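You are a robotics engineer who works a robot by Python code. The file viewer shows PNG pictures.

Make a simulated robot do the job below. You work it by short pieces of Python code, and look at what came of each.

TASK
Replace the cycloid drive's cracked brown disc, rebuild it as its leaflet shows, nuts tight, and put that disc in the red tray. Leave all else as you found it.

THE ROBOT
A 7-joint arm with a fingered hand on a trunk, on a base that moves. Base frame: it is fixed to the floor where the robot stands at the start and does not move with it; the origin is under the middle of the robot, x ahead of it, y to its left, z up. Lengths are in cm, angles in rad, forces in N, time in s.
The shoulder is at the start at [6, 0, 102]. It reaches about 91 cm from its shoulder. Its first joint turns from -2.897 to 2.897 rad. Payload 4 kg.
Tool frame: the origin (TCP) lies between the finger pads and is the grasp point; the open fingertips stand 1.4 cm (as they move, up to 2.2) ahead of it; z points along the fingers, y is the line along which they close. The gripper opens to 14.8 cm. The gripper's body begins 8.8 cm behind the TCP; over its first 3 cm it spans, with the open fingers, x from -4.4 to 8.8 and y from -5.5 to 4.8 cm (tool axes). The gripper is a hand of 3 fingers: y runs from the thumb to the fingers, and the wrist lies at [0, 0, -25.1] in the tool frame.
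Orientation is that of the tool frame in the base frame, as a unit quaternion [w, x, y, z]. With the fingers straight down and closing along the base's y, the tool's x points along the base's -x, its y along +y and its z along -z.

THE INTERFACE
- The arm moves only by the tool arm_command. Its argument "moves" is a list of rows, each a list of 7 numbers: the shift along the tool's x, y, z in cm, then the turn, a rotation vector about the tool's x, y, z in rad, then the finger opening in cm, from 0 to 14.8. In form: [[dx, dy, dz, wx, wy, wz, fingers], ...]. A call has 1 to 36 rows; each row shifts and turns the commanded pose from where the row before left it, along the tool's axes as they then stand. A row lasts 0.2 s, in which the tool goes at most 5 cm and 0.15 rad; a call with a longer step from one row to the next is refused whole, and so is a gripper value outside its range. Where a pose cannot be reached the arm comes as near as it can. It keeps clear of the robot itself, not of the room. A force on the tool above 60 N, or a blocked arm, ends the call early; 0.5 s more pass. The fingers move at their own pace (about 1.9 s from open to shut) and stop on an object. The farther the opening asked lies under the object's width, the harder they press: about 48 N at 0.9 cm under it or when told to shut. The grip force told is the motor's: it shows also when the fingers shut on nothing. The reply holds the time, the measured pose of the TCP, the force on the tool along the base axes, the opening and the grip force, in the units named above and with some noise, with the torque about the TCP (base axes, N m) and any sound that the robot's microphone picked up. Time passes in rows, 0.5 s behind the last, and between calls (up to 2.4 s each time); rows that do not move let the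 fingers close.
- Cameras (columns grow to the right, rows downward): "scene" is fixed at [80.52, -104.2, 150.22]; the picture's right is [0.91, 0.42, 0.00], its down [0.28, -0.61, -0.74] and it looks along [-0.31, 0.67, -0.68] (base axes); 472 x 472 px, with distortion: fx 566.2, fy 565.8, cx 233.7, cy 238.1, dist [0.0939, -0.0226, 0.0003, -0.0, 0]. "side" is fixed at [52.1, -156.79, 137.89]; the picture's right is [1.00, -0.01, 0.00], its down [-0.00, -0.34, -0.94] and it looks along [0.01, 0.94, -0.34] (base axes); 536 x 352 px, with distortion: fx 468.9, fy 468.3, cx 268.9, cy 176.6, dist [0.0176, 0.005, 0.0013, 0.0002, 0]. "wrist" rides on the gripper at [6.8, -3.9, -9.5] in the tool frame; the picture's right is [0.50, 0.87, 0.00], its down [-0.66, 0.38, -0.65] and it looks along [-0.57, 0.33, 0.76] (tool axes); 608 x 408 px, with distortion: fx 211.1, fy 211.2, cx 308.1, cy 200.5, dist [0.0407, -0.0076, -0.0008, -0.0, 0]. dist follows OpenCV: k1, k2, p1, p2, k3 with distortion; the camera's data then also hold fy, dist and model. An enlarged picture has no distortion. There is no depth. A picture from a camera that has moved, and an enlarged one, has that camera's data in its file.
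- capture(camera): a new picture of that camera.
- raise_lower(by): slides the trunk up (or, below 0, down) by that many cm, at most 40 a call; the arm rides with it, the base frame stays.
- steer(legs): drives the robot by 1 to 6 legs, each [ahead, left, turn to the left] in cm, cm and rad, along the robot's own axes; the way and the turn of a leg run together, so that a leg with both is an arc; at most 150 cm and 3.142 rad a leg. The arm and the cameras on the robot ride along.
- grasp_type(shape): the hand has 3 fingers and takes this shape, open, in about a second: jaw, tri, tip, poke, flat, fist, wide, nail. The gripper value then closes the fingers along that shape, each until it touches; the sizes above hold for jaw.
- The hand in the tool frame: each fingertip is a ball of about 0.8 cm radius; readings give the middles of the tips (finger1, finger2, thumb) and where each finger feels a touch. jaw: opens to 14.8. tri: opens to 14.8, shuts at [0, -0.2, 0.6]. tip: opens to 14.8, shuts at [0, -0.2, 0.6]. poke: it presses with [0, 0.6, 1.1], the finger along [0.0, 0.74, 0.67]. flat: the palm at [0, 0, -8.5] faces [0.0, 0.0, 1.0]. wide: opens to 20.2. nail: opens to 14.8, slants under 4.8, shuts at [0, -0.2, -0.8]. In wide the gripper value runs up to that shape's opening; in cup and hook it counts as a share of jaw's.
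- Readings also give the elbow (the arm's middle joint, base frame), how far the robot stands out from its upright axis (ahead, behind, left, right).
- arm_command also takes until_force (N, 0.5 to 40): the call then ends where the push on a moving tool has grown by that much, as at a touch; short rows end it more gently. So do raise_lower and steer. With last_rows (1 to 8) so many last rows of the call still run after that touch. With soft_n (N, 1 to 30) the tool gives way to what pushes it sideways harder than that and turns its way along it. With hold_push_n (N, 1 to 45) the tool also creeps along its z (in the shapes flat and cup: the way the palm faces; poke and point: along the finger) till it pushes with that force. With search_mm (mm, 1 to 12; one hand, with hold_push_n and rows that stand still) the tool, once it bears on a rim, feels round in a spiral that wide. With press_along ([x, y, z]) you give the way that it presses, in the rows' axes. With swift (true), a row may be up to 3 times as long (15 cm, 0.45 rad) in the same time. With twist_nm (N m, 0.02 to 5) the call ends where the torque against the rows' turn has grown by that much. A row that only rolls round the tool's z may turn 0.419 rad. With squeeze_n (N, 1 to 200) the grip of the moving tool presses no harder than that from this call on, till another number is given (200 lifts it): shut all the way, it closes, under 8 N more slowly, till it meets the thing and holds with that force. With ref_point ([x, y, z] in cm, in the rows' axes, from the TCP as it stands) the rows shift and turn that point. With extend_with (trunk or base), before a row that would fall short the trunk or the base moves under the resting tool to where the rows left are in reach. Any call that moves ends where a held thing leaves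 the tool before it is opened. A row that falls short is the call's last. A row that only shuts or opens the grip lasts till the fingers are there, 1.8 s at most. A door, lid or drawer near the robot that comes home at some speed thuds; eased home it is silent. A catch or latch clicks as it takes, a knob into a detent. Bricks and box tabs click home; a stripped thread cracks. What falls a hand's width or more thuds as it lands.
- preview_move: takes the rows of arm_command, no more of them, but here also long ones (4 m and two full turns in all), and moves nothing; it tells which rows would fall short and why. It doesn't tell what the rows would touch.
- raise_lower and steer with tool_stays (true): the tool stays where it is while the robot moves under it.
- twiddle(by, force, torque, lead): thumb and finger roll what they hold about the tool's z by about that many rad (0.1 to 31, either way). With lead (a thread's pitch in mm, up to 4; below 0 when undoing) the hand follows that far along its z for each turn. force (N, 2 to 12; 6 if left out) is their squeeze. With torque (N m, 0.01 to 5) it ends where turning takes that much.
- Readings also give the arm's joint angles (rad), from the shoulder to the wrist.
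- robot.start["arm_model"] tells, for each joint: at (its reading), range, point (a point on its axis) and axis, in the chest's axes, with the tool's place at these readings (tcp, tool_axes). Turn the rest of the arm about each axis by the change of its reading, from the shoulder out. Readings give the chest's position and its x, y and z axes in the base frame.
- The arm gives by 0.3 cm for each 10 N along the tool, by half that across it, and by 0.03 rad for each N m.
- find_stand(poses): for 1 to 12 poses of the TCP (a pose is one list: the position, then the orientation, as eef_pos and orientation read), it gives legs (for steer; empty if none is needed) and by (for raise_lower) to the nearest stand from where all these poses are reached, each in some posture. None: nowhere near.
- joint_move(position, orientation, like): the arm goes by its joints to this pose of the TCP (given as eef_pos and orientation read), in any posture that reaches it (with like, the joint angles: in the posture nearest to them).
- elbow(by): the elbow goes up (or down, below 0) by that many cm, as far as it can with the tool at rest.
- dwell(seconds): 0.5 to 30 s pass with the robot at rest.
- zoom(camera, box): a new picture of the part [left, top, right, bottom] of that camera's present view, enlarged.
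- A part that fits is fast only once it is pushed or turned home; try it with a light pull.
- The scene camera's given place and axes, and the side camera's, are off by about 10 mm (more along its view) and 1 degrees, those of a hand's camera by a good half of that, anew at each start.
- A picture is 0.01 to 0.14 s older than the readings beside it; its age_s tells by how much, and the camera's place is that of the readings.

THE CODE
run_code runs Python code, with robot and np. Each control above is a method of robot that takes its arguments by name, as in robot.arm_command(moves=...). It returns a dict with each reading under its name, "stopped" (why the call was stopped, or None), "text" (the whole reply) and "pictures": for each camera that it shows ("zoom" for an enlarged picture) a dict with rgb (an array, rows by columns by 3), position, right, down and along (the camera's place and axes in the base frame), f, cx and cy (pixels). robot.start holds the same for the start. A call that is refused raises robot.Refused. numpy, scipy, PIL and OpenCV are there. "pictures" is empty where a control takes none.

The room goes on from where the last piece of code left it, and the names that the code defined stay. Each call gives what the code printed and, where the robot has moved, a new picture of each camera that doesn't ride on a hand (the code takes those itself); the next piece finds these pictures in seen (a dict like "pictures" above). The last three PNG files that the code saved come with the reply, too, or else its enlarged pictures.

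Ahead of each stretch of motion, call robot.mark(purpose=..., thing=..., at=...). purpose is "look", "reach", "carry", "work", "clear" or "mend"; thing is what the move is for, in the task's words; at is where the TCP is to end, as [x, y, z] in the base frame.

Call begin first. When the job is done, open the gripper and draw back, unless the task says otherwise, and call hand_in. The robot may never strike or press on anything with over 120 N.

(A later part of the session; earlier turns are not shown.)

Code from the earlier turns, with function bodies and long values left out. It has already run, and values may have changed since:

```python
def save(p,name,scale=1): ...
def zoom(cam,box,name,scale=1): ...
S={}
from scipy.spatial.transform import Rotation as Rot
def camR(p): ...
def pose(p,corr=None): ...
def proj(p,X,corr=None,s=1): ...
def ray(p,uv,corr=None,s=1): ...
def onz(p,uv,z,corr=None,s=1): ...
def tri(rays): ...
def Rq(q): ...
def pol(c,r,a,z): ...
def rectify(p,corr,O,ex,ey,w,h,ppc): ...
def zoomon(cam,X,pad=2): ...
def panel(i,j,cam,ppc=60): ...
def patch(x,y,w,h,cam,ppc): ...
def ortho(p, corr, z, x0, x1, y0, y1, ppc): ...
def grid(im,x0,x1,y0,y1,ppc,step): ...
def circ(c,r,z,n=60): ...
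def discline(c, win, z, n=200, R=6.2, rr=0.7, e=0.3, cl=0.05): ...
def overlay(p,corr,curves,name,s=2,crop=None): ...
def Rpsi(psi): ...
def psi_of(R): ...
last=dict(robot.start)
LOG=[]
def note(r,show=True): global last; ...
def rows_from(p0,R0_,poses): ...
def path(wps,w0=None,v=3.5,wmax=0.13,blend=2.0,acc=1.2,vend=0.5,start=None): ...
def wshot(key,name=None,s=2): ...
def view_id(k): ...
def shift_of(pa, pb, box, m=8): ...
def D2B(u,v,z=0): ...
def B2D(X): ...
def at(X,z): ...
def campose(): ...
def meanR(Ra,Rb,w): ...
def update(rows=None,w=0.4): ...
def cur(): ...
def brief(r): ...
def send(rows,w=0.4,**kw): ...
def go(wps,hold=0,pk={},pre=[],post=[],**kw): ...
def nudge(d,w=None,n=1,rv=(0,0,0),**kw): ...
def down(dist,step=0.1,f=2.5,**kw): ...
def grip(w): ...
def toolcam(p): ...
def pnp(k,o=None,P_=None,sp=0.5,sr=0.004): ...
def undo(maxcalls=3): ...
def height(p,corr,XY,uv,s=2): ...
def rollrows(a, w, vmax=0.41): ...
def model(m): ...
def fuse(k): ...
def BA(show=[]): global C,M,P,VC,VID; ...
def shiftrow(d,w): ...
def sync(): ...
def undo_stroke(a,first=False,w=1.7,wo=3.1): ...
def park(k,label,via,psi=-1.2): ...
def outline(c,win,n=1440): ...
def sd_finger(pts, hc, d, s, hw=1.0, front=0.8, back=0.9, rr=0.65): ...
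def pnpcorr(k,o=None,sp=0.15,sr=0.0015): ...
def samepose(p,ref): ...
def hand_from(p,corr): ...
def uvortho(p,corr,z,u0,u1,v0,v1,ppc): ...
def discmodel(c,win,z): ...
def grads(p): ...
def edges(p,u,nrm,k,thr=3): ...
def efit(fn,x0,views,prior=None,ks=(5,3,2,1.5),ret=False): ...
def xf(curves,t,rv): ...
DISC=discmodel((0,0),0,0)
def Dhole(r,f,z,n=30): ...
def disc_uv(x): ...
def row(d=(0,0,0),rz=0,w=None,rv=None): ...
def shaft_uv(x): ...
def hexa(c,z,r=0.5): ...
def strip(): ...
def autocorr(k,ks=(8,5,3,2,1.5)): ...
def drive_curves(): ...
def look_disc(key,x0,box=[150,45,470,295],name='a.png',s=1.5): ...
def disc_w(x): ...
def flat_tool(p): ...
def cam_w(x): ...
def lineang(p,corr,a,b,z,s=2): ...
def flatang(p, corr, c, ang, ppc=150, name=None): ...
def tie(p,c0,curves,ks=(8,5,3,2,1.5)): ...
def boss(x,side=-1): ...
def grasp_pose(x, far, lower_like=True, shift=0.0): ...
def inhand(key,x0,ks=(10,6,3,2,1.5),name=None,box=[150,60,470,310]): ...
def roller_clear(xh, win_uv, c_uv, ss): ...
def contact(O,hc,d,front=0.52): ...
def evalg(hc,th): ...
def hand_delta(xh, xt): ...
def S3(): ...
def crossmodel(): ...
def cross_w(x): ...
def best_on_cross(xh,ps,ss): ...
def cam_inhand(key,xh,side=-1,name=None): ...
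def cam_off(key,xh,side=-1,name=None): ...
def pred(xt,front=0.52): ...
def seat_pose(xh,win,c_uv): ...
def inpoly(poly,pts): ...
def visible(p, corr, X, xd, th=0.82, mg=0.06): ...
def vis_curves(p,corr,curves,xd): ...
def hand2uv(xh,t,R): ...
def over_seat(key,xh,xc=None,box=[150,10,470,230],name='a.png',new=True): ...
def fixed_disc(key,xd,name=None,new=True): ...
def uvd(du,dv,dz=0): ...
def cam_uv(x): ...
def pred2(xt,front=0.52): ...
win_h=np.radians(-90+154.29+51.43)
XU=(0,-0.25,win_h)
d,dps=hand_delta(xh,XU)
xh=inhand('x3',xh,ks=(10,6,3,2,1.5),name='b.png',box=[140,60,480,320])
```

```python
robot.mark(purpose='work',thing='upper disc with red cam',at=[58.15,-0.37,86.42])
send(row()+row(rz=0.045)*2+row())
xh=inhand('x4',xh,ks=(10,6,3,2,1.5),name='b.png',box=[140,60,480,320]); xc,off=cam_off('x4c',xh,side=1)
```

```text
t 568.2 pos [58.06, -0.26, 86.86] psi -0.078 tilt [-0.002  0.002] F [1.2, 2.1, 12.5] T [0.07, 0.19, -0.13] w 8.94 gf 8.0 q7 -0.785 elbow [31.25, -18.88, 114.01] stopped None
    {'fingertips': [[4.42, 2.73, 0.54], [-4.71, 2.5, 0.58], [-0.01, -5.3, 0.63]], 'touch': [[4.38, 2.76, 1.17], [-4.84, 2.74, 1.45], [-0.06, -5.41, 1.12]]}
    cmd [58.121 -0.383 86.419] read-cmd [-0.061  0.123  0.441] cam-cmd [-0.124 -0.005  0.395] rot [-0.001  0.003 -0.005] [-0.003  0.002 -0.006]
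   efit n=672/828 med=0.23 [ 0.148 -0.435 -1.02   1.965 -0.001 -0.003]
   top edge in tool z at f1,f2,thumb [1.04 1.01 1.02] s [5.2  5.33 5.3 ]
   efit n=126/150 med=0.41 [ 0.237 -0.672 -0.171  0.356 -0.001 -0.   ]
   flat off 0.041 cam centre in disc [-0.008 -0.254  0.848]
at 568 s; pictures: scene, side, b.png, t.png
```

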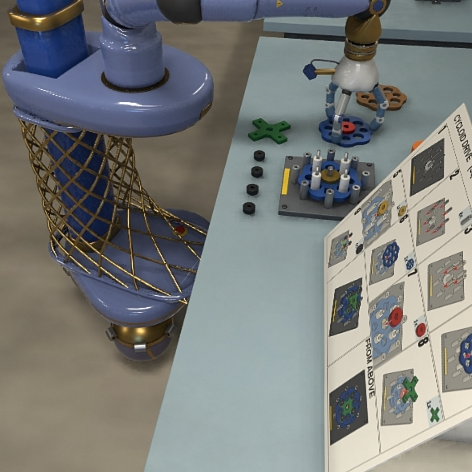

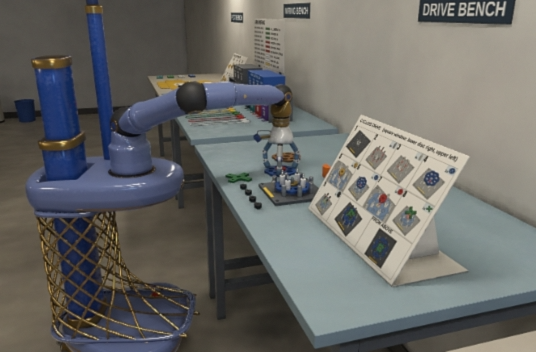

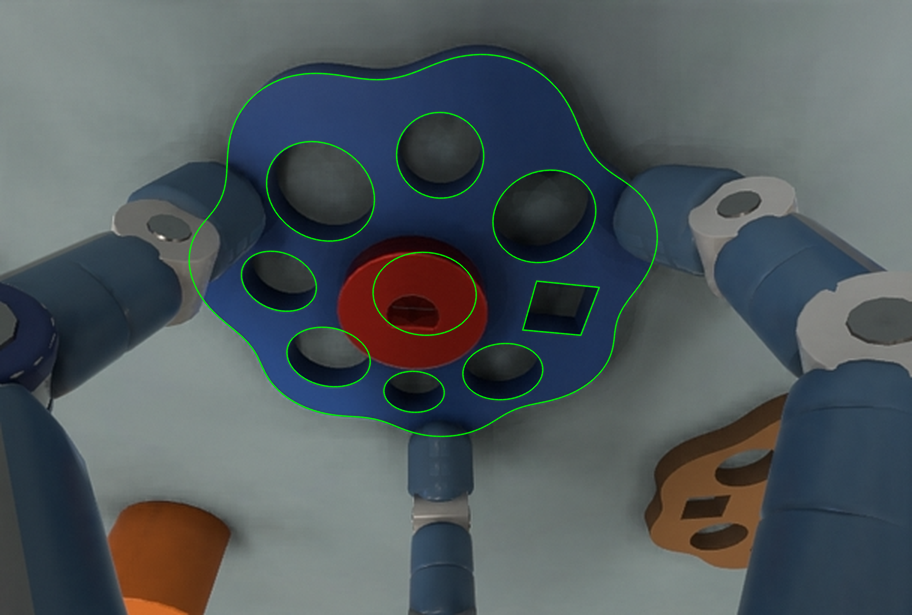

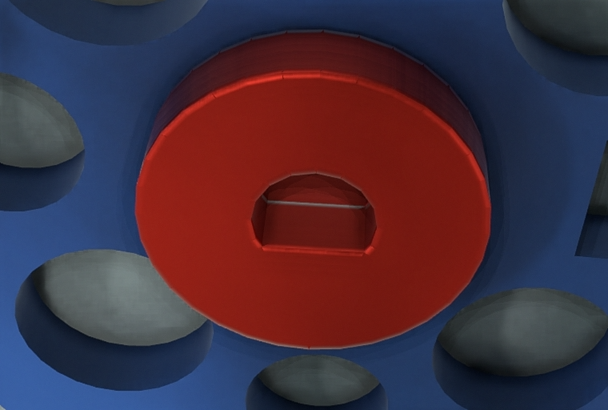

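```python
robot.mark(purpose='mend',thing='upper disc with red cam',at=[58.1,-0.4,86.5])
send(row((0,0,0.1),w=12.0)+grip(12.0))
for i,l in enumerate(LOG):
    t=l.get('touch'); f=l['fingertips']
    d=None if t is None else [None if a is None else round(float(np.linalg.norm(np.array(a)-np.array(b))),2) for a,b in zip(t,f)]
    if i<106 and (t is not None or l['shape']!=LOG[i-1]['shape']): print(i,l['clock'],np.round(l['eef_pos'],1),l['shape'],'w',l['width'],'F',l['gripper_force'],'Fz',l['force'][2],d,None if t is None else [None if a is None else a[2] for a in t],[k for k in l if 'roll' in k])
```

```text
t 570.4 pos [58.13, -0.48, 86.45] psi -0.070 tilt [-0.004  0.   ] F [-0.3, 0.9, -0.3] T [-0.01, 0.01, -0.02] w 12.19 gf 0.1 q7 -0.792 elbow [31.52, -18.97, 114.26] stopped None
    {'fingertips': [[5.94, 3.32, 0.49], [-6.03, 3.42, 0.62], [0.02, -6.78, 0.61]]}
    cmd [58.084 -0.359 86.686] read-cmd [ 0.046 -0.121 -0.236] cam-cmd [ 0.15  -0.1   -0.129] rot [-0.003  0.004  0.005] [-0.001  0.001  0.003]
8 135.7 [ 58.1 -19.9  93.5] tip w 1.85 F 8.4 Fz -0.4 [0.51, 0.51, 0.57] [0.5, 0.62, 0.55] ['fingers rolled']
9 139.1 [ 47.4 -22.7  87. ] tip w 1.85 F 8.2 Fz -0.5 [0.6, 0.46, 0.43] [0.47, 0.59, 0.65] []
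10 140.9 [ 47.4 -22.9  86.5] tip w 1.79 F 7.6 Fz 2.4 [0.49, 0.48, 0.43] [0.65, 0.54, 0.67] []
14 219.9 [ 62.8 -18.2  92.9] tip w 2.06 F 0.2 Fz -0.2 [0.75, 0.69, 0.65] [0.54, 0.65, 0.55] ['fingers rolled']
16 290.8 [ 62.9 -18.4  92.9] tip w 1.95 F 7.8 Fz 0.5 [0.64, 0.64, 0.57] [0.61, 0.51, 0.49] []
17 292.0 [ 62.9 -18.4  92.9] tip w 1.94 F 8.3 Fz 0.4 [0.62, 0.59, 0.59] [0.48, 0.62, 0.47] []
19 300.4 [ 62.8 -18.2  93.1] tip w 1.73 F 8.1 Fz -0.5 [0.52, 0.57, 0.63] [0.53, 0.61, 0.52] []
20 302.3 [ 62.8 -18.3  94.1] tip w 1.71 F 5.4 Fz -0.3 [0.58, 0.51, 0.62] [0.58, 0.55, 0.55] []
21 306.7 [ 45.8 -17.7  87. ] tip w 1.78 F 5.5 Fz 0.1 [0.66, 0.6, 0.49] [0.64, 0.61, 0.59] []
22 308.7 [ 45.8 -17.6  86.6] tip w 1.71 F 7.0 Fz 0.6 [0.56, 0.56, 0.46] [0.61, 0.58, 0.54] []
23 310.1 [ 45.8 -17.6  86.5] tip w 3.24 F 0.1 Fz 0.6 [None, 1.07, None] [None, 1.56, None] []
26 320.6 [ 59.6 -24.4  92.5] tip w 1.01 F 7.6 Fz 0.6 [0.25, 0.23, 0.11] [0.5, 0.68, 0.53] []
27 329.9 [ 59.3 -24.5  92.6] tip w 1.95 F 7.8 Fz 0.7 [0.57, 0.61, 0.33] [0.52, 0.56, 0.53] []
28 338.8 [ 59.4 -24.5  92.8] tip w 2.25 F 8.5 Fz 0.0 [0.66, 0.59, 0.67] [0.45, 0.49, 0.46] []
29 347.2 [ 59.4 -24.5  93. ] tip w 2.21 F 6.7 Fz 1.4 [0.71, 0.54, 0.5] [0.6, 0.47, 0.55] []
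30 355.5 [ 59.4 -24.5  93.1] tip w 2.43 F 8.2 Fz -0.3 [0.52, 0.56, 0.51] [0.4, 0.55, 0.35] []
31 357.8 [ 59.4 -24.5  94.2] tip w 2.43 F 7.8 Fz -0.4 [0.61, 0.63, 0.58] [0.47, 0.35, 0.35] []
32 362.1 [ 49.  -28.2  86.9] tip w 2.3 F 5.5 Fz -0.7 [0.65, 0.73, 0.58] [0.49, 0.47, 0.48] []
33 364.0 [ 49.  -28.1  86.7] tip w 2.31 F 7.0 Fz 1.9 [0.61, 0.67, 0.56] [0.52, 0.51, 0.46] []
37 375.7 [ 64.2 -23.   92.7] tip w 1.81 F 3.3 Fz -0.1 [0.53, 0.66, 0.41] [0.63, 0.52, 0.54] []
38 384.8 [ 64.2 -23.   92.8] tip w 2.27 F 6.6 Fz 2.1 [0.65, 0.72, 0.56] [0.51, 0.46, 0.54] []
39 392.9 [ 64.2 -23.   92.8] tip w 2.11 F 6.0 Fz 0.2 [0.6, 0.53, 0.82] [0.48, 0.56, 0.45] []
40 401.4 [ 64.  -22.9  92.9] tip w 2.18 F 8.7 Fz 1.4 [0.59, 0.47, 0.56] [0.47, 0.48, 0.49] []
41 409.9 [ 64.2 -23.   92.9] tip w 2.11 F 5.2 Fz 0.9 [0.57, 0.62, 0.69] [0.5, 0.44, 0.47] []
42 411.8 [ 64.2 -23.   94. ] tip w 2.27 F 5.3 Fz -0.4 [0.52, 0.52, 0.59] [0.46, 0.51, 0.45] []
43 416.1 [ 50.5 -33.5  87. ] tip w 2.23 F 5.1 Fz -0.7 [0.54, 0.71, 0.61] [0.5, 0.48, 0.46] []
44 418.1 [ 50.6 -33.4  86.5] tip w 2.23 F 6.2 Fz 1.1 [0.68, 0.61, 0.51] [0.43, 0.45, 0.6] []
48 425.4 [ 63.2 -20.9  91.3] tip w 6.93 F 7.6 Fz 0.6 [0.51, 0.53, 0.57] [0.48, 0.42, 0.53] []
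49 427.4 [ 63.2 -20.7  93.8] tip w 6.9 F 7.6 Fz -0.2 [0.64, 0.65, 0.5] [0.58, 0.52, 0.5] []
50 430.4 [45.9 -7.1 86.9] tip w 6.9 F 8.0 Fz -0.3 [0.54, 0.59, 0.42] [0.59, 0.53, 0.54] []
51 432.3 [46.  -7.2 86.5] tip w 6.9 F 8.2 Fz 1.8 [0.5, 0.52, 0.65] [0.75, 0.48, 0.52] []
52 433.5 [46.  -7.2 86.5] tip w 8.75 F 0.0 Fz 1.7 [1.06, None, None] [1.47, None, None] []
55 440.4 [ 60.3 -20.1  89.9] tip w 11.35 F 0.0 Fz -1.2 [None, 0.55, None] [None, 0.55, None] []
56 441.4 [ 60.4 -20.1  89.8] tip w 10.51 F 8.4 Fz 1.1 [0.6, 0.5, 0.76] [0.59, 0.64, 0.61] []
57 443.4 [ 60.6 -20.3  91. ] tip w 10.38 F 8.0 Fz -1.3 [0.62, 0.44, 0.68] [0.64, 0.64, 0.69] []
58 445.5 [ 60.6 -20.2  94.1] tip w 10.34 F 8.7 Fz -1.0 [0.55, 0.45, 0.61] [0.62, 0.62, 0.62] []
59 449.4 [57.3  0.1 86.8] tip w 10.44 F 7.3 Fz -0.7 [0.54, 0.36, 0.71] [0.62, 0.55, 0.61] []
60 451.1 [57.4  0.1 86.6] tip w 10.45 F 7.9 Fz 0.3 [0.53, 0.56, 0.71] [0.86, 0.66, 0.64] []
64 460.5 [ 61.3 -22.9  88.4] tip w 10.57 F 7.3 Fz 1.4 [0.61, 0.59, 0.64] [0.54, 0.58, 0.6] []
65 462.2 [ 61.4 -22.8  89.2] tip w 8.97 F 7.0 Fz 3.3 [0.9, 0.9, 0.77] [1.46, 1.35, 1.35] []
68 467.1 [ 61.2 -22.9  87.8] tip w 10.43 F 13.7 Fz 0.6 [0.49, 0.36, 0.51] [0.54, 0.63, 0.63] []
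69 468.5 [ 61.3 -22.8  88.1] tip w 10.37 F 14.5 Fz -1.0 [0.5, 0.53, 0.49] [0.6, 0.52, 0.63] []
70 470.8 [ 61.2 -22.9  90.1] tip w 10.36 F 14.4 Fz -1.5 [0.53, 0.44, 0.56] [0.58, 0.56, 0.64] []
71 473.0 [ 61.2 -22.9  93.8] tip w 10.36 F 14.0 Fz -1.2 [0.53, 0.51, 0.53] [0.56, 0.52, 0.61] []
72 477.4 [61.5 14.8 87.2] tip w 10.38 F 13.8 Fz -1.8 [0.54, 0.43, 0.54] [0.57, 0.53, 0.53] []
73 479.6 [61.6 14.8 86.6] tip w 10.35 F 13.6 Fz -1.9 [0.58, 0.56, 0.5] [0.6, 0.6, 0.58] []
74 480.7 [61.6 14.8 86.5] tip w 10.67 F 1.3 Fz -0.3 [0.73, 0.75, None] [0.78, 0.78, None] []
77 484.0 [61.1 16.2 90.1] nail w 14.77 F 0.0 Fz 0.1 None None []
81 491.8 [60.9 16.2 85.8] nail w 4.73 F 0.2 Fz 1.7 [0.84, 0.94, None] [-0.05, -0.01, None] []
82 493.0 [60.9 16.2 85.7] nail w 3.14 F 4.2 Fz 0.8 [0.5, 0.62, 0.5] [-0.61, -0.73, -0.49] []
83 494.5 [61.  16.2 88.2] nail w 2.93 F 5.4 Fz -1.0 [0.91, 1.0, 0.77] [-0.1, 0.01, -0.11] []
84 497.6 [45.7  7.8 87.6] nail w 2.9 F 5.4 Fz -1.3 [0.9, 0.88, 0.76] [-0.09, -0.12, -0.12] []
85 500.6 [45.7  7.9 86.4] nail w 2.91 F 4.7 Fz 0.5 [0.7, 1.0, 0.72] [-0.14, -0.04, -0.18] []
88 503.8 [46.2  6.2 88.9] jaw w 14.05 F 0.0 Fz 0.1 None None []
90 508.0 [47.   6.7 86.4] jaw w 13.34 F 0.0 Fz 1.4 [None, 0.72, None] [None, 1.28, None] []
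91 509.5 [46.9  6.8 86.4] jaw w 10.47 F 2.5 Fz 5.0 [0.44, 0.68, 0.53] [0.78, 1.25, 0.57] []
92 511.1 [46.9  6.8 86.4] jaw w 10.13 F 3.1 Fz 14.0 [0.56, 0.7, 0.68] [1.18, 1.16, 1.12] []
94 515.3 [47.   5.8 86.5] jaw w 11.17 F 0.1 Fz 0.1 [None, 0.89, None] [None, 1.47, None] []
95 516.7 [47.1  5.8 86.5] jaw w 11.03 F 3.4 Fz 11.2 [0.67, 0.85, 0.87] [0.9, 1.45, 1.42] []
96 517.7 [47.1  5.8 86.4] jaw w 9.96 F 14.8 Fz 10.8 [0.27, 0.5, 0.33] [0.82, 0.9, 0.76] []
97 519.8 [47.2  5.8 86.9] jaw w 9.57 F 14.9 Fz -1.8 [0.3, 0.8, 0.46] [0.66, 1.35, 0.54] []
98 523.0 [44.9 -8.7 87.7] jaw w 9.47 F 15.2 Fz -1.0 [0.44, 0.85, 0.49] [0.78, 1.39, 0.6] []
99 524.1 [45.1 -8.7 87.7] jaw w 9.47 F 15.0 Fz -1.7 [0.27, 0.85, 0.49] [0.73, 1.38, 0.6] []
100 525.8 [44.9 -8.5 87.4] jaw w 10.17 F 6.3 Fz 5.7 [0.2, 0.57, 0.62] [0.66, 1.05, 0.75] []
101 527.1 [45.  -8.6 87.5] jaw w 10.42 F 2.9 Fz 0.0 [0.42, 0.62, 0.76] [0.58, 0.77, 0.69] []
103 532.4 [44.9 -8.5 86.8] jaw w 10.16 F 3.3 Fz 0.2 [0.27, 0.22, 0.32] [0.55, 0.62, 0.59] []
104 533.7 [44.9 -8.5 86.8] jaw w 9.12 F 10.0 Fz -0.7 [0.21, 0.36, 0.27] [0.59, 0.48, 0.69] []
105 535.0 [44.9 -8.4 88.2] jaw w 8.95 F 9.8 Fz -1.2 [0.17, 0.24, 0.2] [0.61, 0.51, 0.6] []
at 570 s; pictures: scene, side
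```

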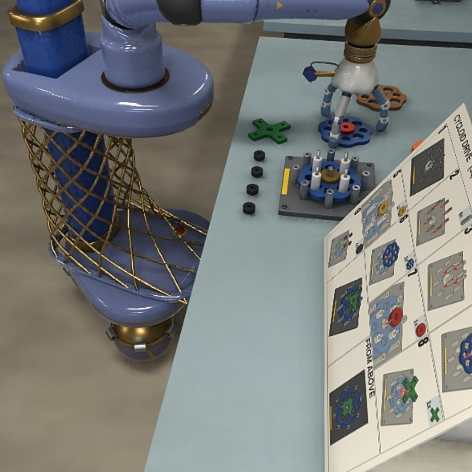

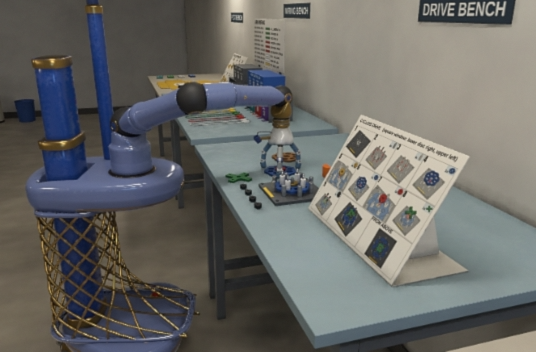

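```python
import linecache,re
ks_=sorted([k for k in linecache.cache if re.fullmatch(r'code\d+',k)],key=lambda k:int(k[4:]))
print(ks_[:3],len(ks_))
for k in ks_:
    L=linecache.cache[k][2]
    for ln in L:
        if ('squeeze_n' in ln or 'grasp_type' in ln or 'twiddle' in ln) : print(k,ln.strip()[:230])
```

```text
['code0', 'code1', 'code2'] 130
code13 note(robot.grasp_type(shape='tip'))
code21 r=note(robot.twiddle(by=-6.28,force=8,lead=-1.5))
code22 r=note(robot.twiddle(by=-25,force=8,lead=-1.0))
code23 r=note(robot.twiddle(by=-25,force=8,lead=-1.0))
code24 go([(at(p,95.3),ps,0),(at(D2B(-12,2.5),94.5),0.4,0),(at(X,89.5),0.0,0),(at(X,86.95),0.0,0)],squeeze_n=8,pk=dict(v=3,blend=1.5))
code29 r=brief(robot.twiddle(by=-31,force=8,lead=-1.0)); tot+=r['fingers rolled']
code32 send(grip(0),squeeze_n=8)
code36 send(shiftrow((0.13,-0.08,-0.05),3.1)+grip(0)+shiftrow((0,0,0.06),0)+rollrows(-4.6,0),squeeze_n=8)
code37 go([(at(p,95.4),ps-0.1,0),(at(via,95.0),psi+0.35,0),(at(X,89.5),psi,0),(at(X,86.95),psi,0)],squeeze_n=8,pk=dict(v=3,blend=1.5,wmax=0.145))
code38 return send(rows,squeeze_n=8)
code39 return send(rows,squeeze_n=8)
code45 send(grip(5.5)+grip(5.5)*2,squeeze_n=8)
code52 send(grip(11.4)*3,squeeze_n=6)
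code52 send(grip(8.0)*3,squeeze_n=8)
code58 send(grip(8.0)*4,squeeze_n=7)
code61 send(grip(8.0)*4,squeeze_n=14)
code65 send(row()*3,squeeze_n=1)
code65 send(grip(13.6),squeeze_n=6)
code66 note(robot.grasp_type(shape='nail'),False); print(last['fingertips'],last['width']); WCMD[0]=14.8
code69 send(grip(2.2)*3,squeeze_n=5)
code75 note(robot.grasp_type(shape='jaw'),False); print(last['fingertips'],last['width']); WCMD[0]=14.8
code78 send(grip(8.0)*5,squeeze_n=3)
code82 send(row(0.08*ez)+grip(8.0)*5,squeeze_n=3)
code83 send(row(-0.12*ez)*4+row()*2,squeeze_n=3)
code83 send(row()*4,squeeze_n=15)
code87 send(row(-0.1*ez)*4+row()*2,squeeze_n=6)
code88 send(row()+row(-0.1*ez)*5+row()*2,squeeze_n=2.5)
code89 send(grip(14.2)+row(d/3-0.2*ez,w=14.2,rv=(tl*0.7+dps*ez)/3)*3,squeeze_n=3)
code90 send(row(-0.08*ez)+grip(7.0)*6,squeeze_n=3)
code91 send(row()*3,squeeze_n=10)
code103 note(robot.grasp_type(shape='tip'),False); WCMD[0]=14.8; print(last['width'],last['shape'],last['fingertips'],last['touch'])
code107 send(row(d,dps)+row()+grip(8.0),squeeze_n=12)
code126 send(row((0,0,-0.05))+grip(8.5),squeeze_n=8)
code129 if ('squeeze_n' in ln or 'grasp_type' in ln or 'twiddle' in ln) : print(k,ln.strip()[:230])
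at 570 s; pictures: none, as the robot has not moved
```

```python
def find(clock): return min(LOG,key=lambda l:abs(l['clock']-clock))
cases=[('brown',[-1.064,0.497,-0.118],467.1),('upper',[0.98,0.396,3.258],441.4),('t_w',[-1.704,-0.006,-1.181],535.0),('u2',[-1.768,-0.146,-1.221],538.9),('u3',[-1.706,-0.197,-1.254],540.0),
('u6',[-1.283,0.54,-1.042],546.5),('u8',[-1.628,-0.209,-1.186],548.0),('v1',[-1.716,-0.325,-1.188],551.9),('v3',[-1.686,-0.373,-1.191],554.3),('x3',[0.041,-0.212,2.015],567.1),('x4',[0.148,-0.435,1.965],568.2)]
for nm,x,ck in cases:
    l=find(ck); o=[]
    for f,t in zip(l['fingertips'],l['touch']):
        def pol(q):
            v=Rot.from_rotvec([0,0,-x[2]]).apply([-q[0]-x[0],q[1]-x[1],0]); a=np.degrees(np.arctan2(v[1],v[0])); r=np.hypot(v[0],v[1]); ph=(a+25.714)%51.4286-25.714
            return round(a),round(ph,1),round(r,2),round(-inpoly(DISC[0],[v])[0],2)
        o.append((pol(f),None if t is None else pol(t)[1:]))
    print(nm,l['gripper_force']); [print('    tip ang,phase,r,dist',tuple(map(float,a)),'touch',None if b is None else tuple(map(float,b))) for a,b in o]
for i in (90,91,92,94,95,96,97,98,99): print(i,LOG[i]['fingertips'],LOG[i].get('touch'))
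```

```text
brown 13.7
    tip ang,phase,r,dist (156.0, 1.7, 5.65, 0.54) touch (2.4, 5.17, 0.06)
    tip ang,phase,r,dist (27.0, -24.7, 6.07, 0.37) touch (-24.6, 5.71, 0.01)
    tip ang,phase,r,dist (-73.0, -22.0, 6.29, 0.61) touch (-22.4, 5.78, 0.1)
upper 8.4
    tip ang,phase,r,dist (-29.0, 22.4, 6.23, 0.55) touch (22.9, 5.63, -0.05)
    tip ang,phase,r,dist (-155.0, -0.3, 5.6, 0.49) touch (-2.3, 5.13, 0.02)
    tip ang,phase,r,dist (75.0, 23.2, 6.41, 0.72) touch (24.0, 5.65, -0.04)
t_w 9.8
    tip ang,phase,r,dist (-154.0, 0.3, 5.34, 0.23) touch (0.0, 5.17, 0.07)
    tip ang,phase,r,dist (87.0, -16.1, 5.69, 0.12) touch (-15.2, 5.46, -0.07)
    tip ang,phase,r,dist (-4.0, -4.1, 5.44, 0.28) touch (-4.9, 5.26, 0.08)
u2 10.3
    tip ang,phase,r,dist (-153.0, 0.9, 5.33, 0.22) touch (-0.1, 5.08, -0.02)
    tip ang,phase,r,dist (92.0, -11.1, 5.51, 0.11) touch (-12.6, 5.44, -0.01)
    tip ang,phase,r,dist (-1.0, -0.7, 5.33, 0.22) touch (-0.5, 5.16, 0.06)
u3 10.2
    tip ang,phase,r,dist (-155.0, -0.4, 5.23, 0.13) touch (1.8, 5.11, -0.0)
    tip ang,phase,r,dist (95.0, -7.5, 5.47, 0.21) touch (-8.9, 5.22, -0.08)
    tip ang,phase,r,dist (1.0, 0.5, 5.33, 0.23) touch (1.4, 5.22, 0.12)
u6 11.8
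    tip ang,phase,r,dist (-152.0, 2.3, 5.4, 0.28) touch (4.0, 5.17, 0.02)
    tip ang,phase,r,dist (78.0, -24.6, 5.89, 0.19) touch (-24.1, 5.59, -0.11)
    tip ang,phase,r,dist (-18.0, -17.9, 6.28, 0.66) touch (-19.5, 5.73, 0.09)
u8 11.8
    tip ang,phase,r,dist (-154.0, 0.4, 5.26, 0.16) touch (0.4, 5.21, 0.11)
    tip ang,phase,r,dist (90.0, -13.2, 5.7, 0.22) touch (-13.4, 5.46, -0.02)
    tip ang,phase,r,dist (-5.0, -4.9, 5.42, 0.24) touch (-5.5, 5.23, 0.04)
v1 11.9
    tip ang,phase,r,dist (-154.0, 0.2, 5.34, 0.24) touch (-0.7, 5.12, 0.02)
    tip ang,phase,r,dist (91.0, -12.2, 5.71, 0.26) touch (-13.8, 5.52, 0.03)
    tip ang,phase,r,dist (-4.0, -3.7, 5.45, 0.3) touch (-3.9, 5.24, 0.1)
v3 12.0
    tip ang,phase,r,dist (-154.0, 0.7, 5.27, 0.16) touch (0.4, 5.13, 0.03)
    tip ang,phase,r,dist (90.0, -13.1, 5.73, 0.25) touch (-14.1, 5.48, -0.02)
    tip ang,phase,r,dist (-4.0, -3.7, 5.39, 0.25) touch (-3.7, 5.19, 0.05)
x3 7.2
    tip ang,phase,r,dist (33.0, -18.9, 6.02, 0.38) touch (-17.8, 6.08, 0.47)
    tip ang,phase,r,dist (-84.0, 19.2, 6.08, 0.44) touch (19.5, 6.25, 0.6)
    tip ang,phase,r,dist (154.0, 0.1, 5.89, 0.79) touch None
x4 8.0
    tip ang,phase,r,dist (33.0, -18.7, 5.56, -0.07) touch (-19.2, 5.54, -0.09)
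    tip ang,phase,r,dist (-80.0, 23.0, 5.42, -0.26) touch (24.4, 5.67, -0.03)
    tip ang,phase,r,dist (156.0, 1.5, 4.87, -0.24) touch (2.1, 4.98, -0.14)
90 [[6.57, 3.87, 0.67], [-6.66, 3.76, 0.59], [0.1, -7.58, 0.53]] [None, [-6.86, 3.82, 1.28], None]
91 [[5.75, 3.18, 0.55], [-4.69, 2.59, 0.57], [-0.02, -5.91, 0.57]] [[5.38, 3.15, 0.78], [-4.7, 2.62, 1.25], [0.03, -5.38, 0.57]]
92 [[5.62, 3.22, 0.63], [-4.5, 2.5, 0.47], [0.06, -5.93, 0.59]] [[5.7, 3.27, 1.18], [-4.63, 2.46, 1.16], [-0.17, -6.28, 1.12]]
94 [[6.58, 3.77, 0.63], [-4.75, 2.77, 0.64], [-0.02, -5.33, 0.61]] [None, [-5.04, 2.89, 1.47], None]
95 [[6.58, 3.74, 0.72], [-4.68, 2.64, 0.61], [0.02, -5.67, 0.67]] [[5.94, 3.67, 0.9], [-4.69, 2.79, 1.45], [0.1, -6.1, 1.42]]
96 [[6.2, 3.43, 0.71], [-4.28, 2.3, 0.53], [0.04, -5.09, 0.57]] [[5.95, 3.44, 0.82], [-3.97, 2.43, 0.9], [0.17, -4.85, 0.76]]
97 [[6.2, 3.43, 0.71], [-4.08, 2.06, 0.67], [0.05, -5.1, 0.55]] [[5.91, 3.36, 0.66], [-3.95, 2.46, 1.35], [0.11, -4.64, 0.54]]
98 [[6.35, 3.57, 0.64], [-3.96, 2.35, 0.63], [0.04, -4.95, 0.59]] [[5.96, 3.42, 0.78], [-4.0, 2.72, 1.39], [0.11, -4.47, 0.6]]
99 [[6.22, 3.61, 0.72], [-4.13, 2.31, 0.62], [0.04, -4.95, 0.59]] [[5.96, 3.55, 0.73], [-3.94, 2.63, 1.38], [0.11, -4.47, 0.6]]
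at 570 s; pictures: none, as the robot has not moved
```

```python
xh=inhand('y0',[0.15,-0.35,-0.7,1.965,0,0],ks=(10,6,3,2,1.5),box=[140,60,480,320]); xc,off=cam_off('y0c',xh,side=1)
d,dps=hand_delta(xh,XU); print(d,dps)
robot.mark(purpose='mend',thing='upper disc with red cam',at=[58.2,-0.5,86.35])
send(row(d,dps,rv=[0,0.003,dps])+row((0,0,-0.1))*7,until_force=12)
xh=inhand('y1',[0,-0.25,-0.6,win_h,0,0],ks=(10,6,3,2,1.5),box=[140,60,480,320]); print(pred2((xh[0],xh[1],xh[3])))
```

```text
efit n=738/828 med=0.23 [ 0.045 -0.509 -0.663  1.988 -0.001 -0.004]
   top edge in tool z at f1,f2,thumb [0.68 0.65 0.66] s [6.8  6.93 6.78]
   efit n=123/150 med=0.36 [ 0.128 -0.746  0.217  0.543 -0.005  0.007]
   flat off 0.020 cam centre in disc [-0.02 -0.25  0.88]
[ 0.035 -0.263  0.   ] -0.031360346572352205
t 572.7 pos [58.04, -0.67, 86.39] psi -0.102 tilt [0.    0.004] F [1.2, -0.2, 1.8] T [0.06, -0.14, -0.02] w 12.03 gf 0.1 q7 -0.766 elbow [31.11, -19.18, 114.03] stopped stopped in row 8: the force on the tool changed by as much as was asked; the commanded pose now lies on the row's line, as far along as the tool got
    {'fingertips': [[5.89, 3.51, 0.64], [-5.87, 3.37, 0.53], [0.02, -6.78, 0.61]], 'touch': [None, [-6.29, 3.62, 1.4], None]}
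    cam tcp [58.24  -0.814 86.391]
   efit n=739/828 med=0.23 [-0.012 -0.314 -0.593  2.02  -0.003 -0.   ]
   top edge in tool z at f1,f2,thumb [0.6  0.6  0.58] s [6.86 6.77 6.78]
[[  6.033   6.011   5.957]
 [  0.77   -1.737 -10.081]]
at 573 s; pictures: scene, side, t.png
```

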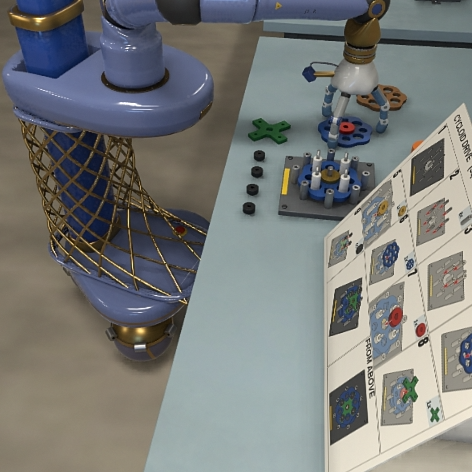

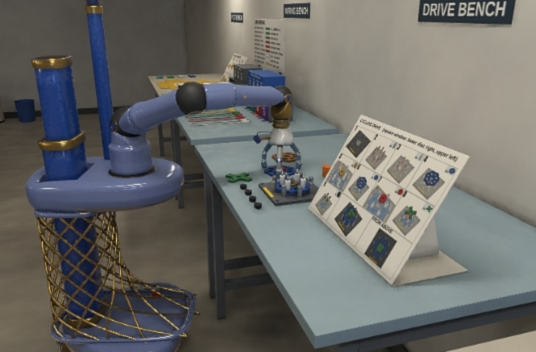

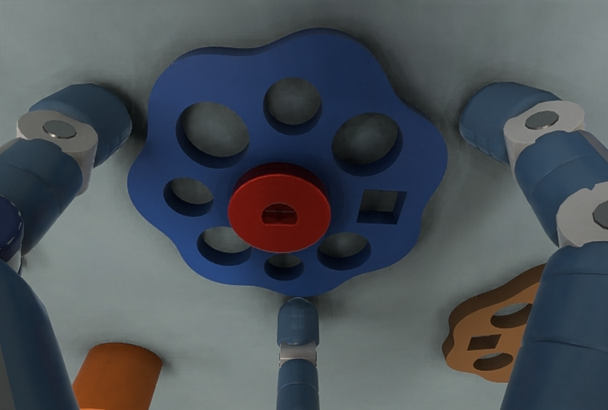

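```python
send(row((0,0,-0.13),rv=[0,-0.002,0])*3+grip(10.0)+grip(10.0)*4,squeeze_n=10)
xh=inhand('y2',xh,ks=(10,6,3,2,1.5),box=[140,60,480,320],name='b.png')
def tipd(xh):
    o=[]
    for f in last['fingertips']:
        v=Rot.from_rotvec([0,0,-xh[3]]).apply([-f[0]-xh[0],f[1]-xh[1],0]); o.append(round(float(-inpoly(DISC[0],[v])[0]),2))
    return o
print(tipd(xh)); S['z2']=zoom('side',[262,150,312,184],'a.png',1.5)
```

```text
t 574.8 pos [58.11, -0.5, 86.42] psi -0.104 tilt [0.006 0.006] F [-0.05, 0.46, 10.28] T [0.16, 0.04, 0.0] w 10.59 gf 10.2 q7 -0.764 elbow [31.5, -19.17, 114.24] stopped None
    {'fingertips': [[5.36, 3.15, 0.56], [-5.28, 3.0, 0.6], [0.01, -5.96, 0.61]], 'touch': [[5.55, 3.02, 1.23], [-5.51, 3.12, 1.3], [0.34, -6.27, 1.21]]}
    cmd [58.141 -0.742 86.001] read-cmd [-0.031  0.242  0.419] cam-cmd [0.013 0.112 0.206] rot [ 0.003  0.001 -0.002] [ 0.002  0.003 -0.001]
   efit n=726/828 med=0.24 [ 0.034 -0.24  -0.576  2.021 -0.006  0.002]
   top edge in tool z at f1,f2,thumb [0.58 0.6  0.55] s [6.22 6.07 5.96]
[0.72, 0.53, 0.62]
at 575 s; pictures: scene, side, t.png, b.png, a.png
```

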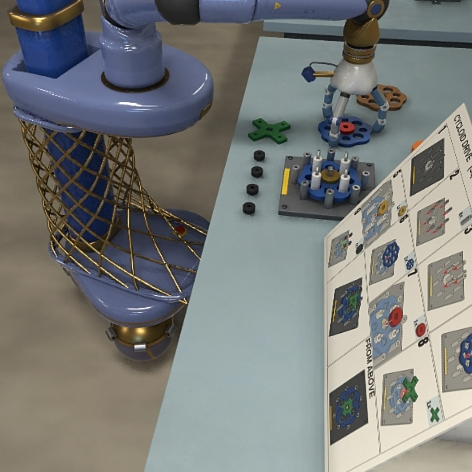

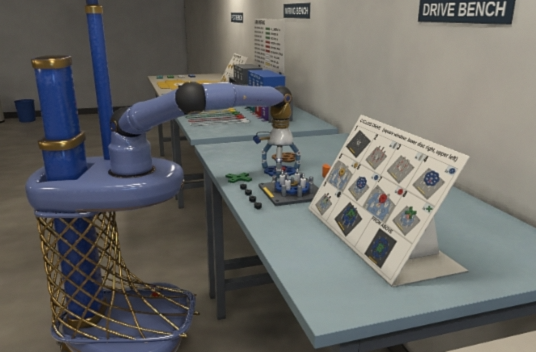

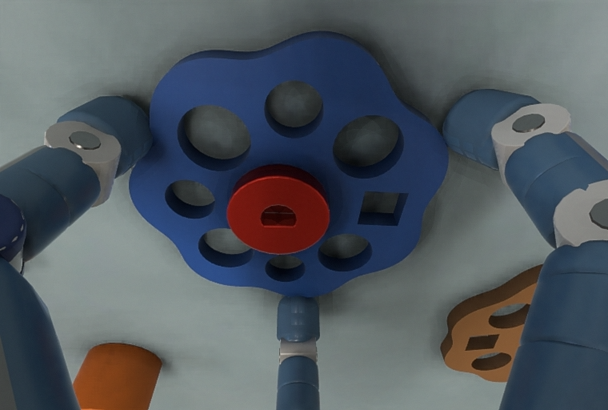

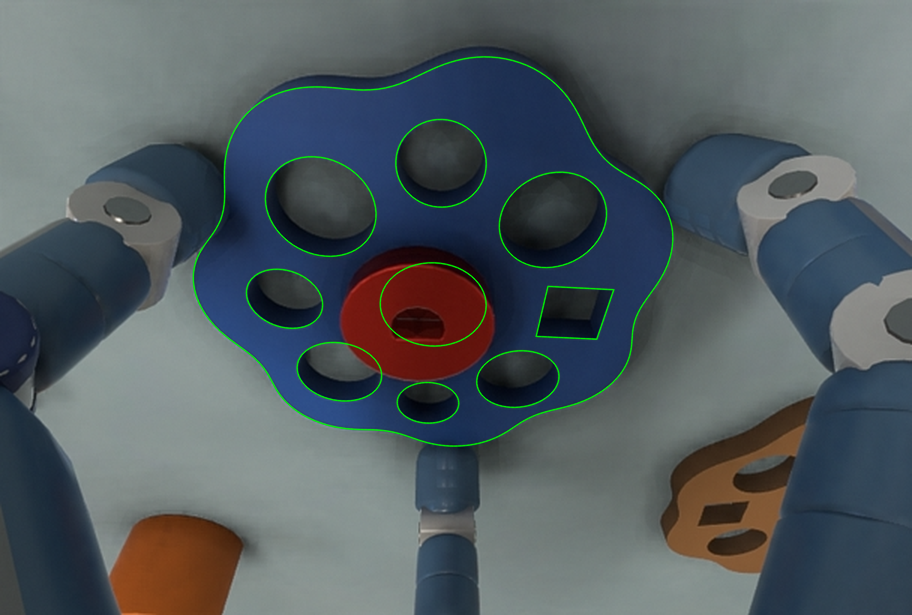

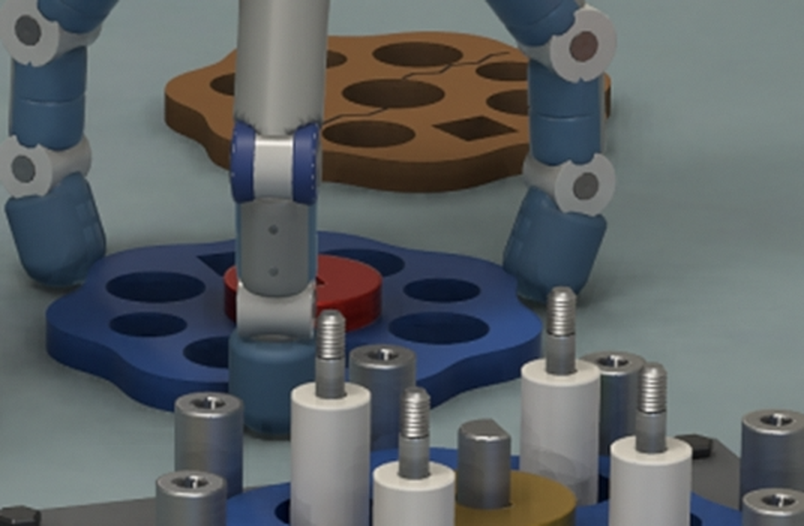

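```python
send(row()*4,squeeze_n=18)
xh=inhand('y3',xh,ks=(10,6,3,2,1.5),box=[140,60,480,320]); print(tipd(xh)); S['z2']=zoom('side',[262,150,312,184],'a.png',1.5)
```

```text
t 576.1 pos [58.09, -0.55, 86.73] psi -0.102 tilt [0.011 0.011] F [-0.12, 0.45, 17.9] T [0.26, -0.1, -0.04] w 8.96 gf 1.7 q7 -0.764 elbow [30.9, -19.25, 114.42] stopped None
    {'fingertips': [[4.7, 2.57, 0.51], [-4.6, 2.53, 0.5], [-0.05, -5.41, 0.58]], 'touch': [[4.71, 2.68, 1.12], [-4.69, 2.62, 1.2], [0.01, -5.34, 0.98]]}
    cmd [58.137 -0.671 86.126] read-cmd [-0.047  0.121  0.604] cam-cmd [0.    0.038 0.685] rot [ 0.007 -0.004  0.001] [ 0.005 -0.008 -0.001]
   efit n=674/828 med=0.25 [-0.021 -0.221 -1.021  2.011 -0.011  0.009]
   top edge in tool z at f1,f2,thumb [1.01 1.1  0.97] s [5.36 5.25 5.41]
[-0.15, -0.24, 0.08]
at 576 s; pictures: scene, side, t.png, a.png
```

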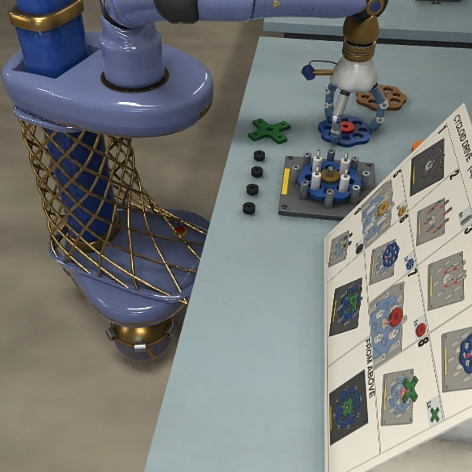

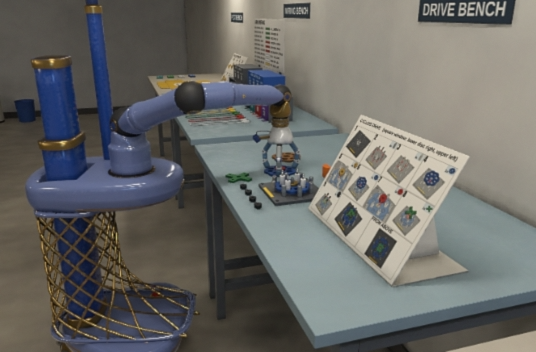

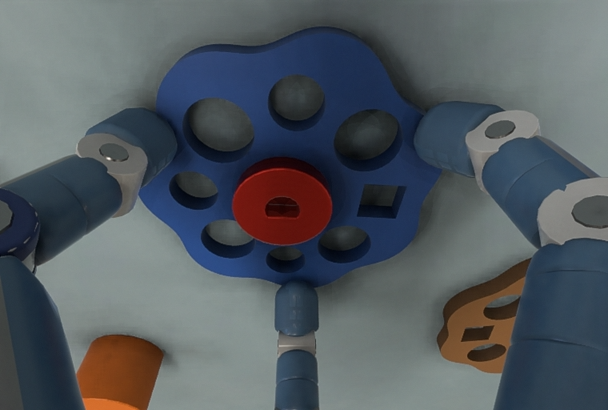

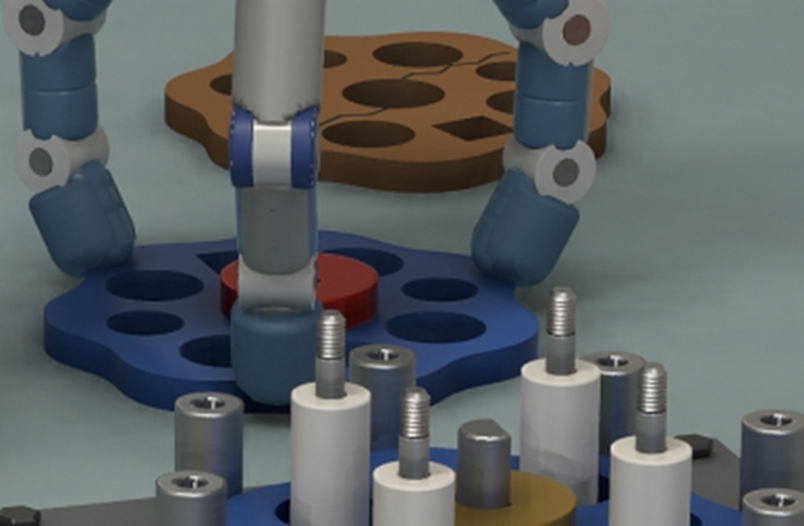

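```python
send(row((0,0,0.2),w=11.6)+row((0,0,0.15),w=11.6)+grip(11.6),squeeze_n=3)
xh=inhand('y4',[0,-0.25,-0.65,2.02,0,0],ks=(10,6,3,2,1.5),box=[140,60,480,320]); print(tipd(xh)); xc,off=cam_off('y4c',xh,side=1)
for k in ('wr_38d','wr_39d','wr_41d','wr_42d','wr_43d','wr_44d'):
    print(k); _=inhand(k,[-1.1,0.7,-0.62,-0.92,0,0] if k>'wr_40' else [-0.8,0.4,-0.62,-0.9,0,0],ks=(16,10,6,3,2,1.5))
```

```text
t 577.2 pos [58.12, -0.64, 86.64] psi -0.104 tilt [0.023 0.011] F [-3.3, -1.1, 10.9] T [0.26, -0.66, 0.0] w 11.61 gf 0.0 q7 -0.759 elbow [30.99, -19.37, 114.48] stopped None
    {'fingertips': [[5.79, 3.28, 0.59], [-6.08, 3.5, 0.51], [0.0, -6.62, 0.65]], 'touch': [None, [-6.02, 3.45, 1.1], None]}
    cmd [58.128 -0.639 86.733] read-cmd [-0.008 -0.001 -0.093] cam-cmd [ 0.087 -0.094 -0.107] rot [ 0.004 -0.014 -0.001] [ 0.005 -0.014 -0.   ]
   efit n=130/828 med=0.46 [-0.177 -0.362 -0.121  2.021  0.017  0.082]
   top edge in tool z at f1,f2,thumb [-0.3   0.46  0.22] s [6.65 7.02 6.62]
[1.03, 1.7, 1.14]
   efit n=14/150 med=0.13 [-0.077 -0.511  0.679  0.45   0.017  0.021]
   flat off 0.110 cam centre in disc [ 0.026 -0.178  0.8  ]
wr_38d
   efit n=709/828 med=0.25 [-0.947  0.312 -0.644 -0.96  -0.004 -0.003]
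   top edge in tool z at f1,f2,thumb [0.67 0.64 0.62] s [6.65 7.02 6.62]
wr_39d
   efit n=700/828 med=0.24 [-0.948  0.225 -0.611 -0.966 -0.007 -0.004]
   top edge in tool z at f1,f2,thumb [0.64 0.61 0.57] s [6.65 7.02 6.62]
wr_41d
   efit n=731/828 med=0.23 [-1.369  0.94  -0.724 -0.909 -0.003 -0.005]
   top edge in tool z at f1,f2,thumb [0.75 0.7  0.7 ] s [6.65 7.02 6.62]
wr_42d
   efit n=732/828 med=0.24 [-1.308  0.95  -0.64  -0.911 -0.004  0.001]
   top edge in tool z at f1,f2,thumb [0.64 0.65 0.62] s [6.65 7.02 6.62]
wr_43d
   efit n=698/828 med=0.23 [-1.397  0.87  -0.615 -0.913 -0.006  0.001]
   top edge in tool z at f1,f2,thumb [0.62 0.63 0.58] s [6.65 7.02 6.62]
wr_44d
   efit n=703/828 med=0.21 [-1.382  0.962 -0.751 -0.899 -0.038  0.052]
   top edge in tool z at f1,f2,thumb [0.65 1.13 0.58] s [6.65 7.02 6.62]
at 578 s; pictures: scene, side, t.png
```

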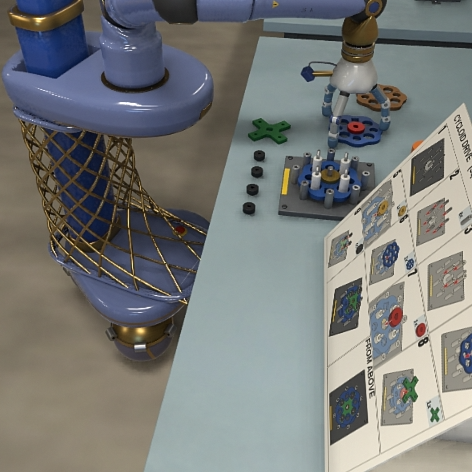

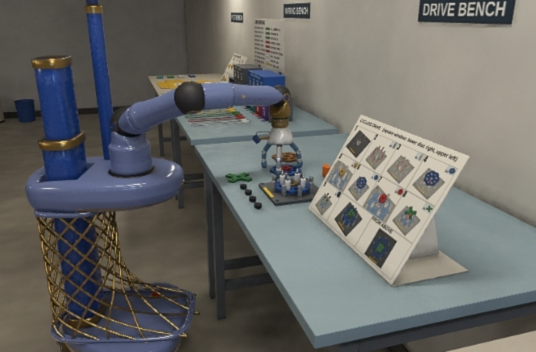

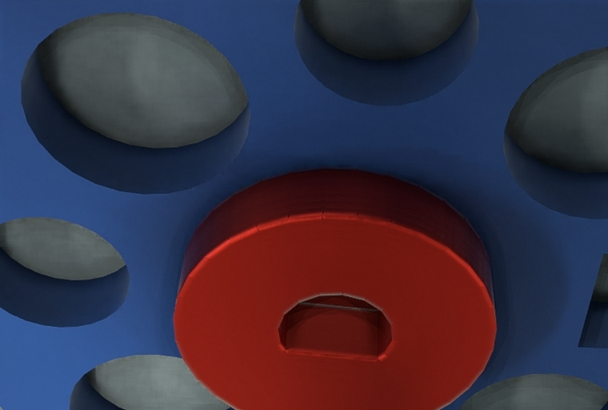

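```python
send(row((0,0,0.45))*2+row())
xh=inhand('y5',[1.4,0.6,-1.7,2.02,0,0],ks=(20,14,10,6,3,2,1.5),box=[140,60,480,320],name='b.png'); print(tipd(xh)); xc,off=cam_off('y5c',xh,side=1)
```

```text
t 578.8 pos [58.21, -0.61, 87.24] psi -0.104 tilt [0.004 0.004] F [0.3, -0.3, -0.1] T [0.01, -0.04, 0.04] w 11.42 gf 0.0 q7 -0.77 elbow [30.92, -18.69, 114.31] stopped None
    {'fingertips': [[5.79, 3.28, 0.59], [-5.34, 3.02, 0.76], [0.0, -6.62, 0.65]], 'touch': [None, [-5.36, 3.09, 1.5], None]}
    cmd [58.143 -0.658 87.593] read-cmd [ 0.067  0.048 -0.353] cam-cmd [ 0.054 -0.192 -0.459] rot [-0.005  0.01  -0.001] [-0.006  0.009 -0.001]
   efit n=732/828 med=0.22 [ 0.704  0.291 -1.411  2.018 -0.004  0.002]
   top edge in tool z at f1,f2,thumb [1.41 1.43 1.39] s [6.65 6.13 6.62]
[1.65, -0.22, 1.66]
   efit n=126/150 med=0.39 [ 0.843  0.03  -0.577  0.451 -0.006  0.006]
   flat off -0.081 cam centre in disc [ 0.013 -0.295  0.834]
at 579 s; pictures: scene, side, b.png, t.png
```

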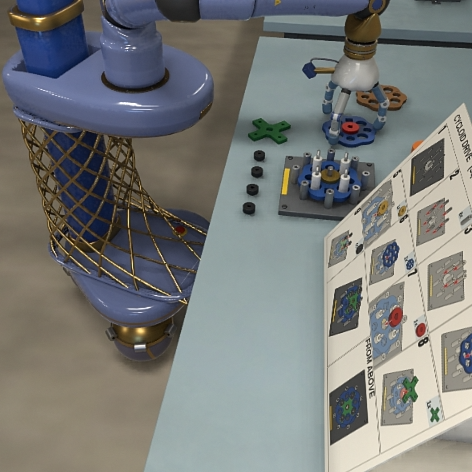

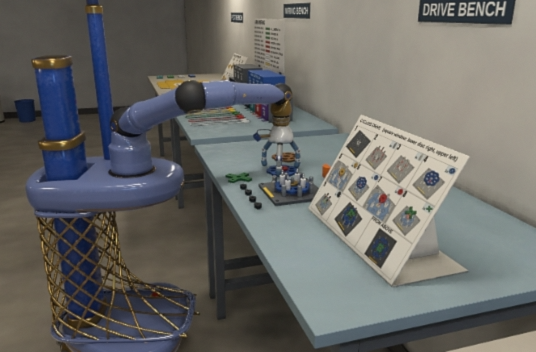

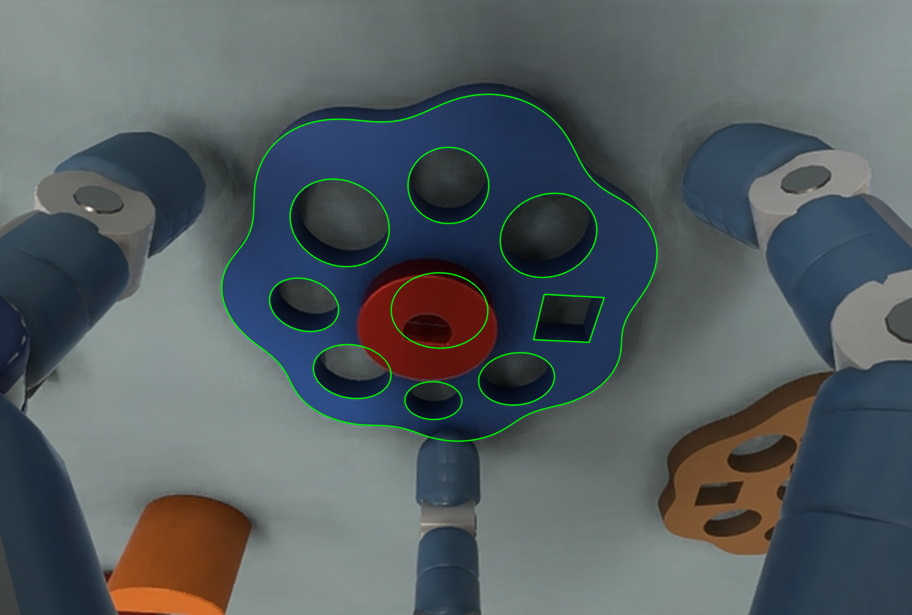

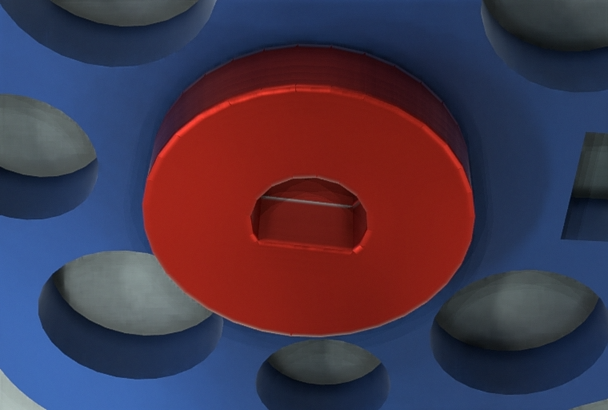

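```python
d,dps=hand_delta(xh,XU); print(d,dps)
robot.mark(purpose='mend',thing='upper disc with red cam',at=[float(cur()[0][0]+d[0]),float(cur()[0][1]+d[1]),86.42])
send(row((0,0,0.25),w=12.0)+row(d/2,w=12.0,rv=[0.002,-0.002,dps/2])*2+row((0,0,-0.3),w=12.0)*2+row((0,0,-0.1),w=12.0)*7,until_force=2.5)
xh=inhand('y6',[0,-0.25,-0.62,2.02,0,0],ks=(10,6,3,2,1.5),box=[140,60,480,320]); print(tipd(xh))
```

```text
[0.757 0.465 0.   ] -0.0015353146788803507
t 581.6 pos [58.89, -0.28, 86.44] psi -0.102 tilt [0.006 0.008] F [0.4, -0.5, 1.1] T [0.05, 0.07, -0.03] w 11.75 gf 0.0 q7 -0.773 elbow [31.86, -18.33, 113.94] stopped stopped in row 12: the force on the tool changed by as much as was asked; the commanded pose now lies on the row's line, as far along as the tool got
    {'fingertips': [[5.93, 3.37, 0.65], [-5.95, 3.41, 0.63], [0.03, -6.74, 0.61]], 'touch': [[6.53, 3.19, 1.43], None, None]}
    cam tcp [58.971 -0.25  86.401]
   efit n=740/828 med=0.22 [ 0.002 -0.325 -0.6    2.017 -0.008  0.006]
   top edge in tool z at f1,f2,thumb [0.6  0.65 0.56] s [6.82 6.86 6.74]
[1.34, 1.37, 1.31]
at 582 s; pictures: scene, side, t.png
```

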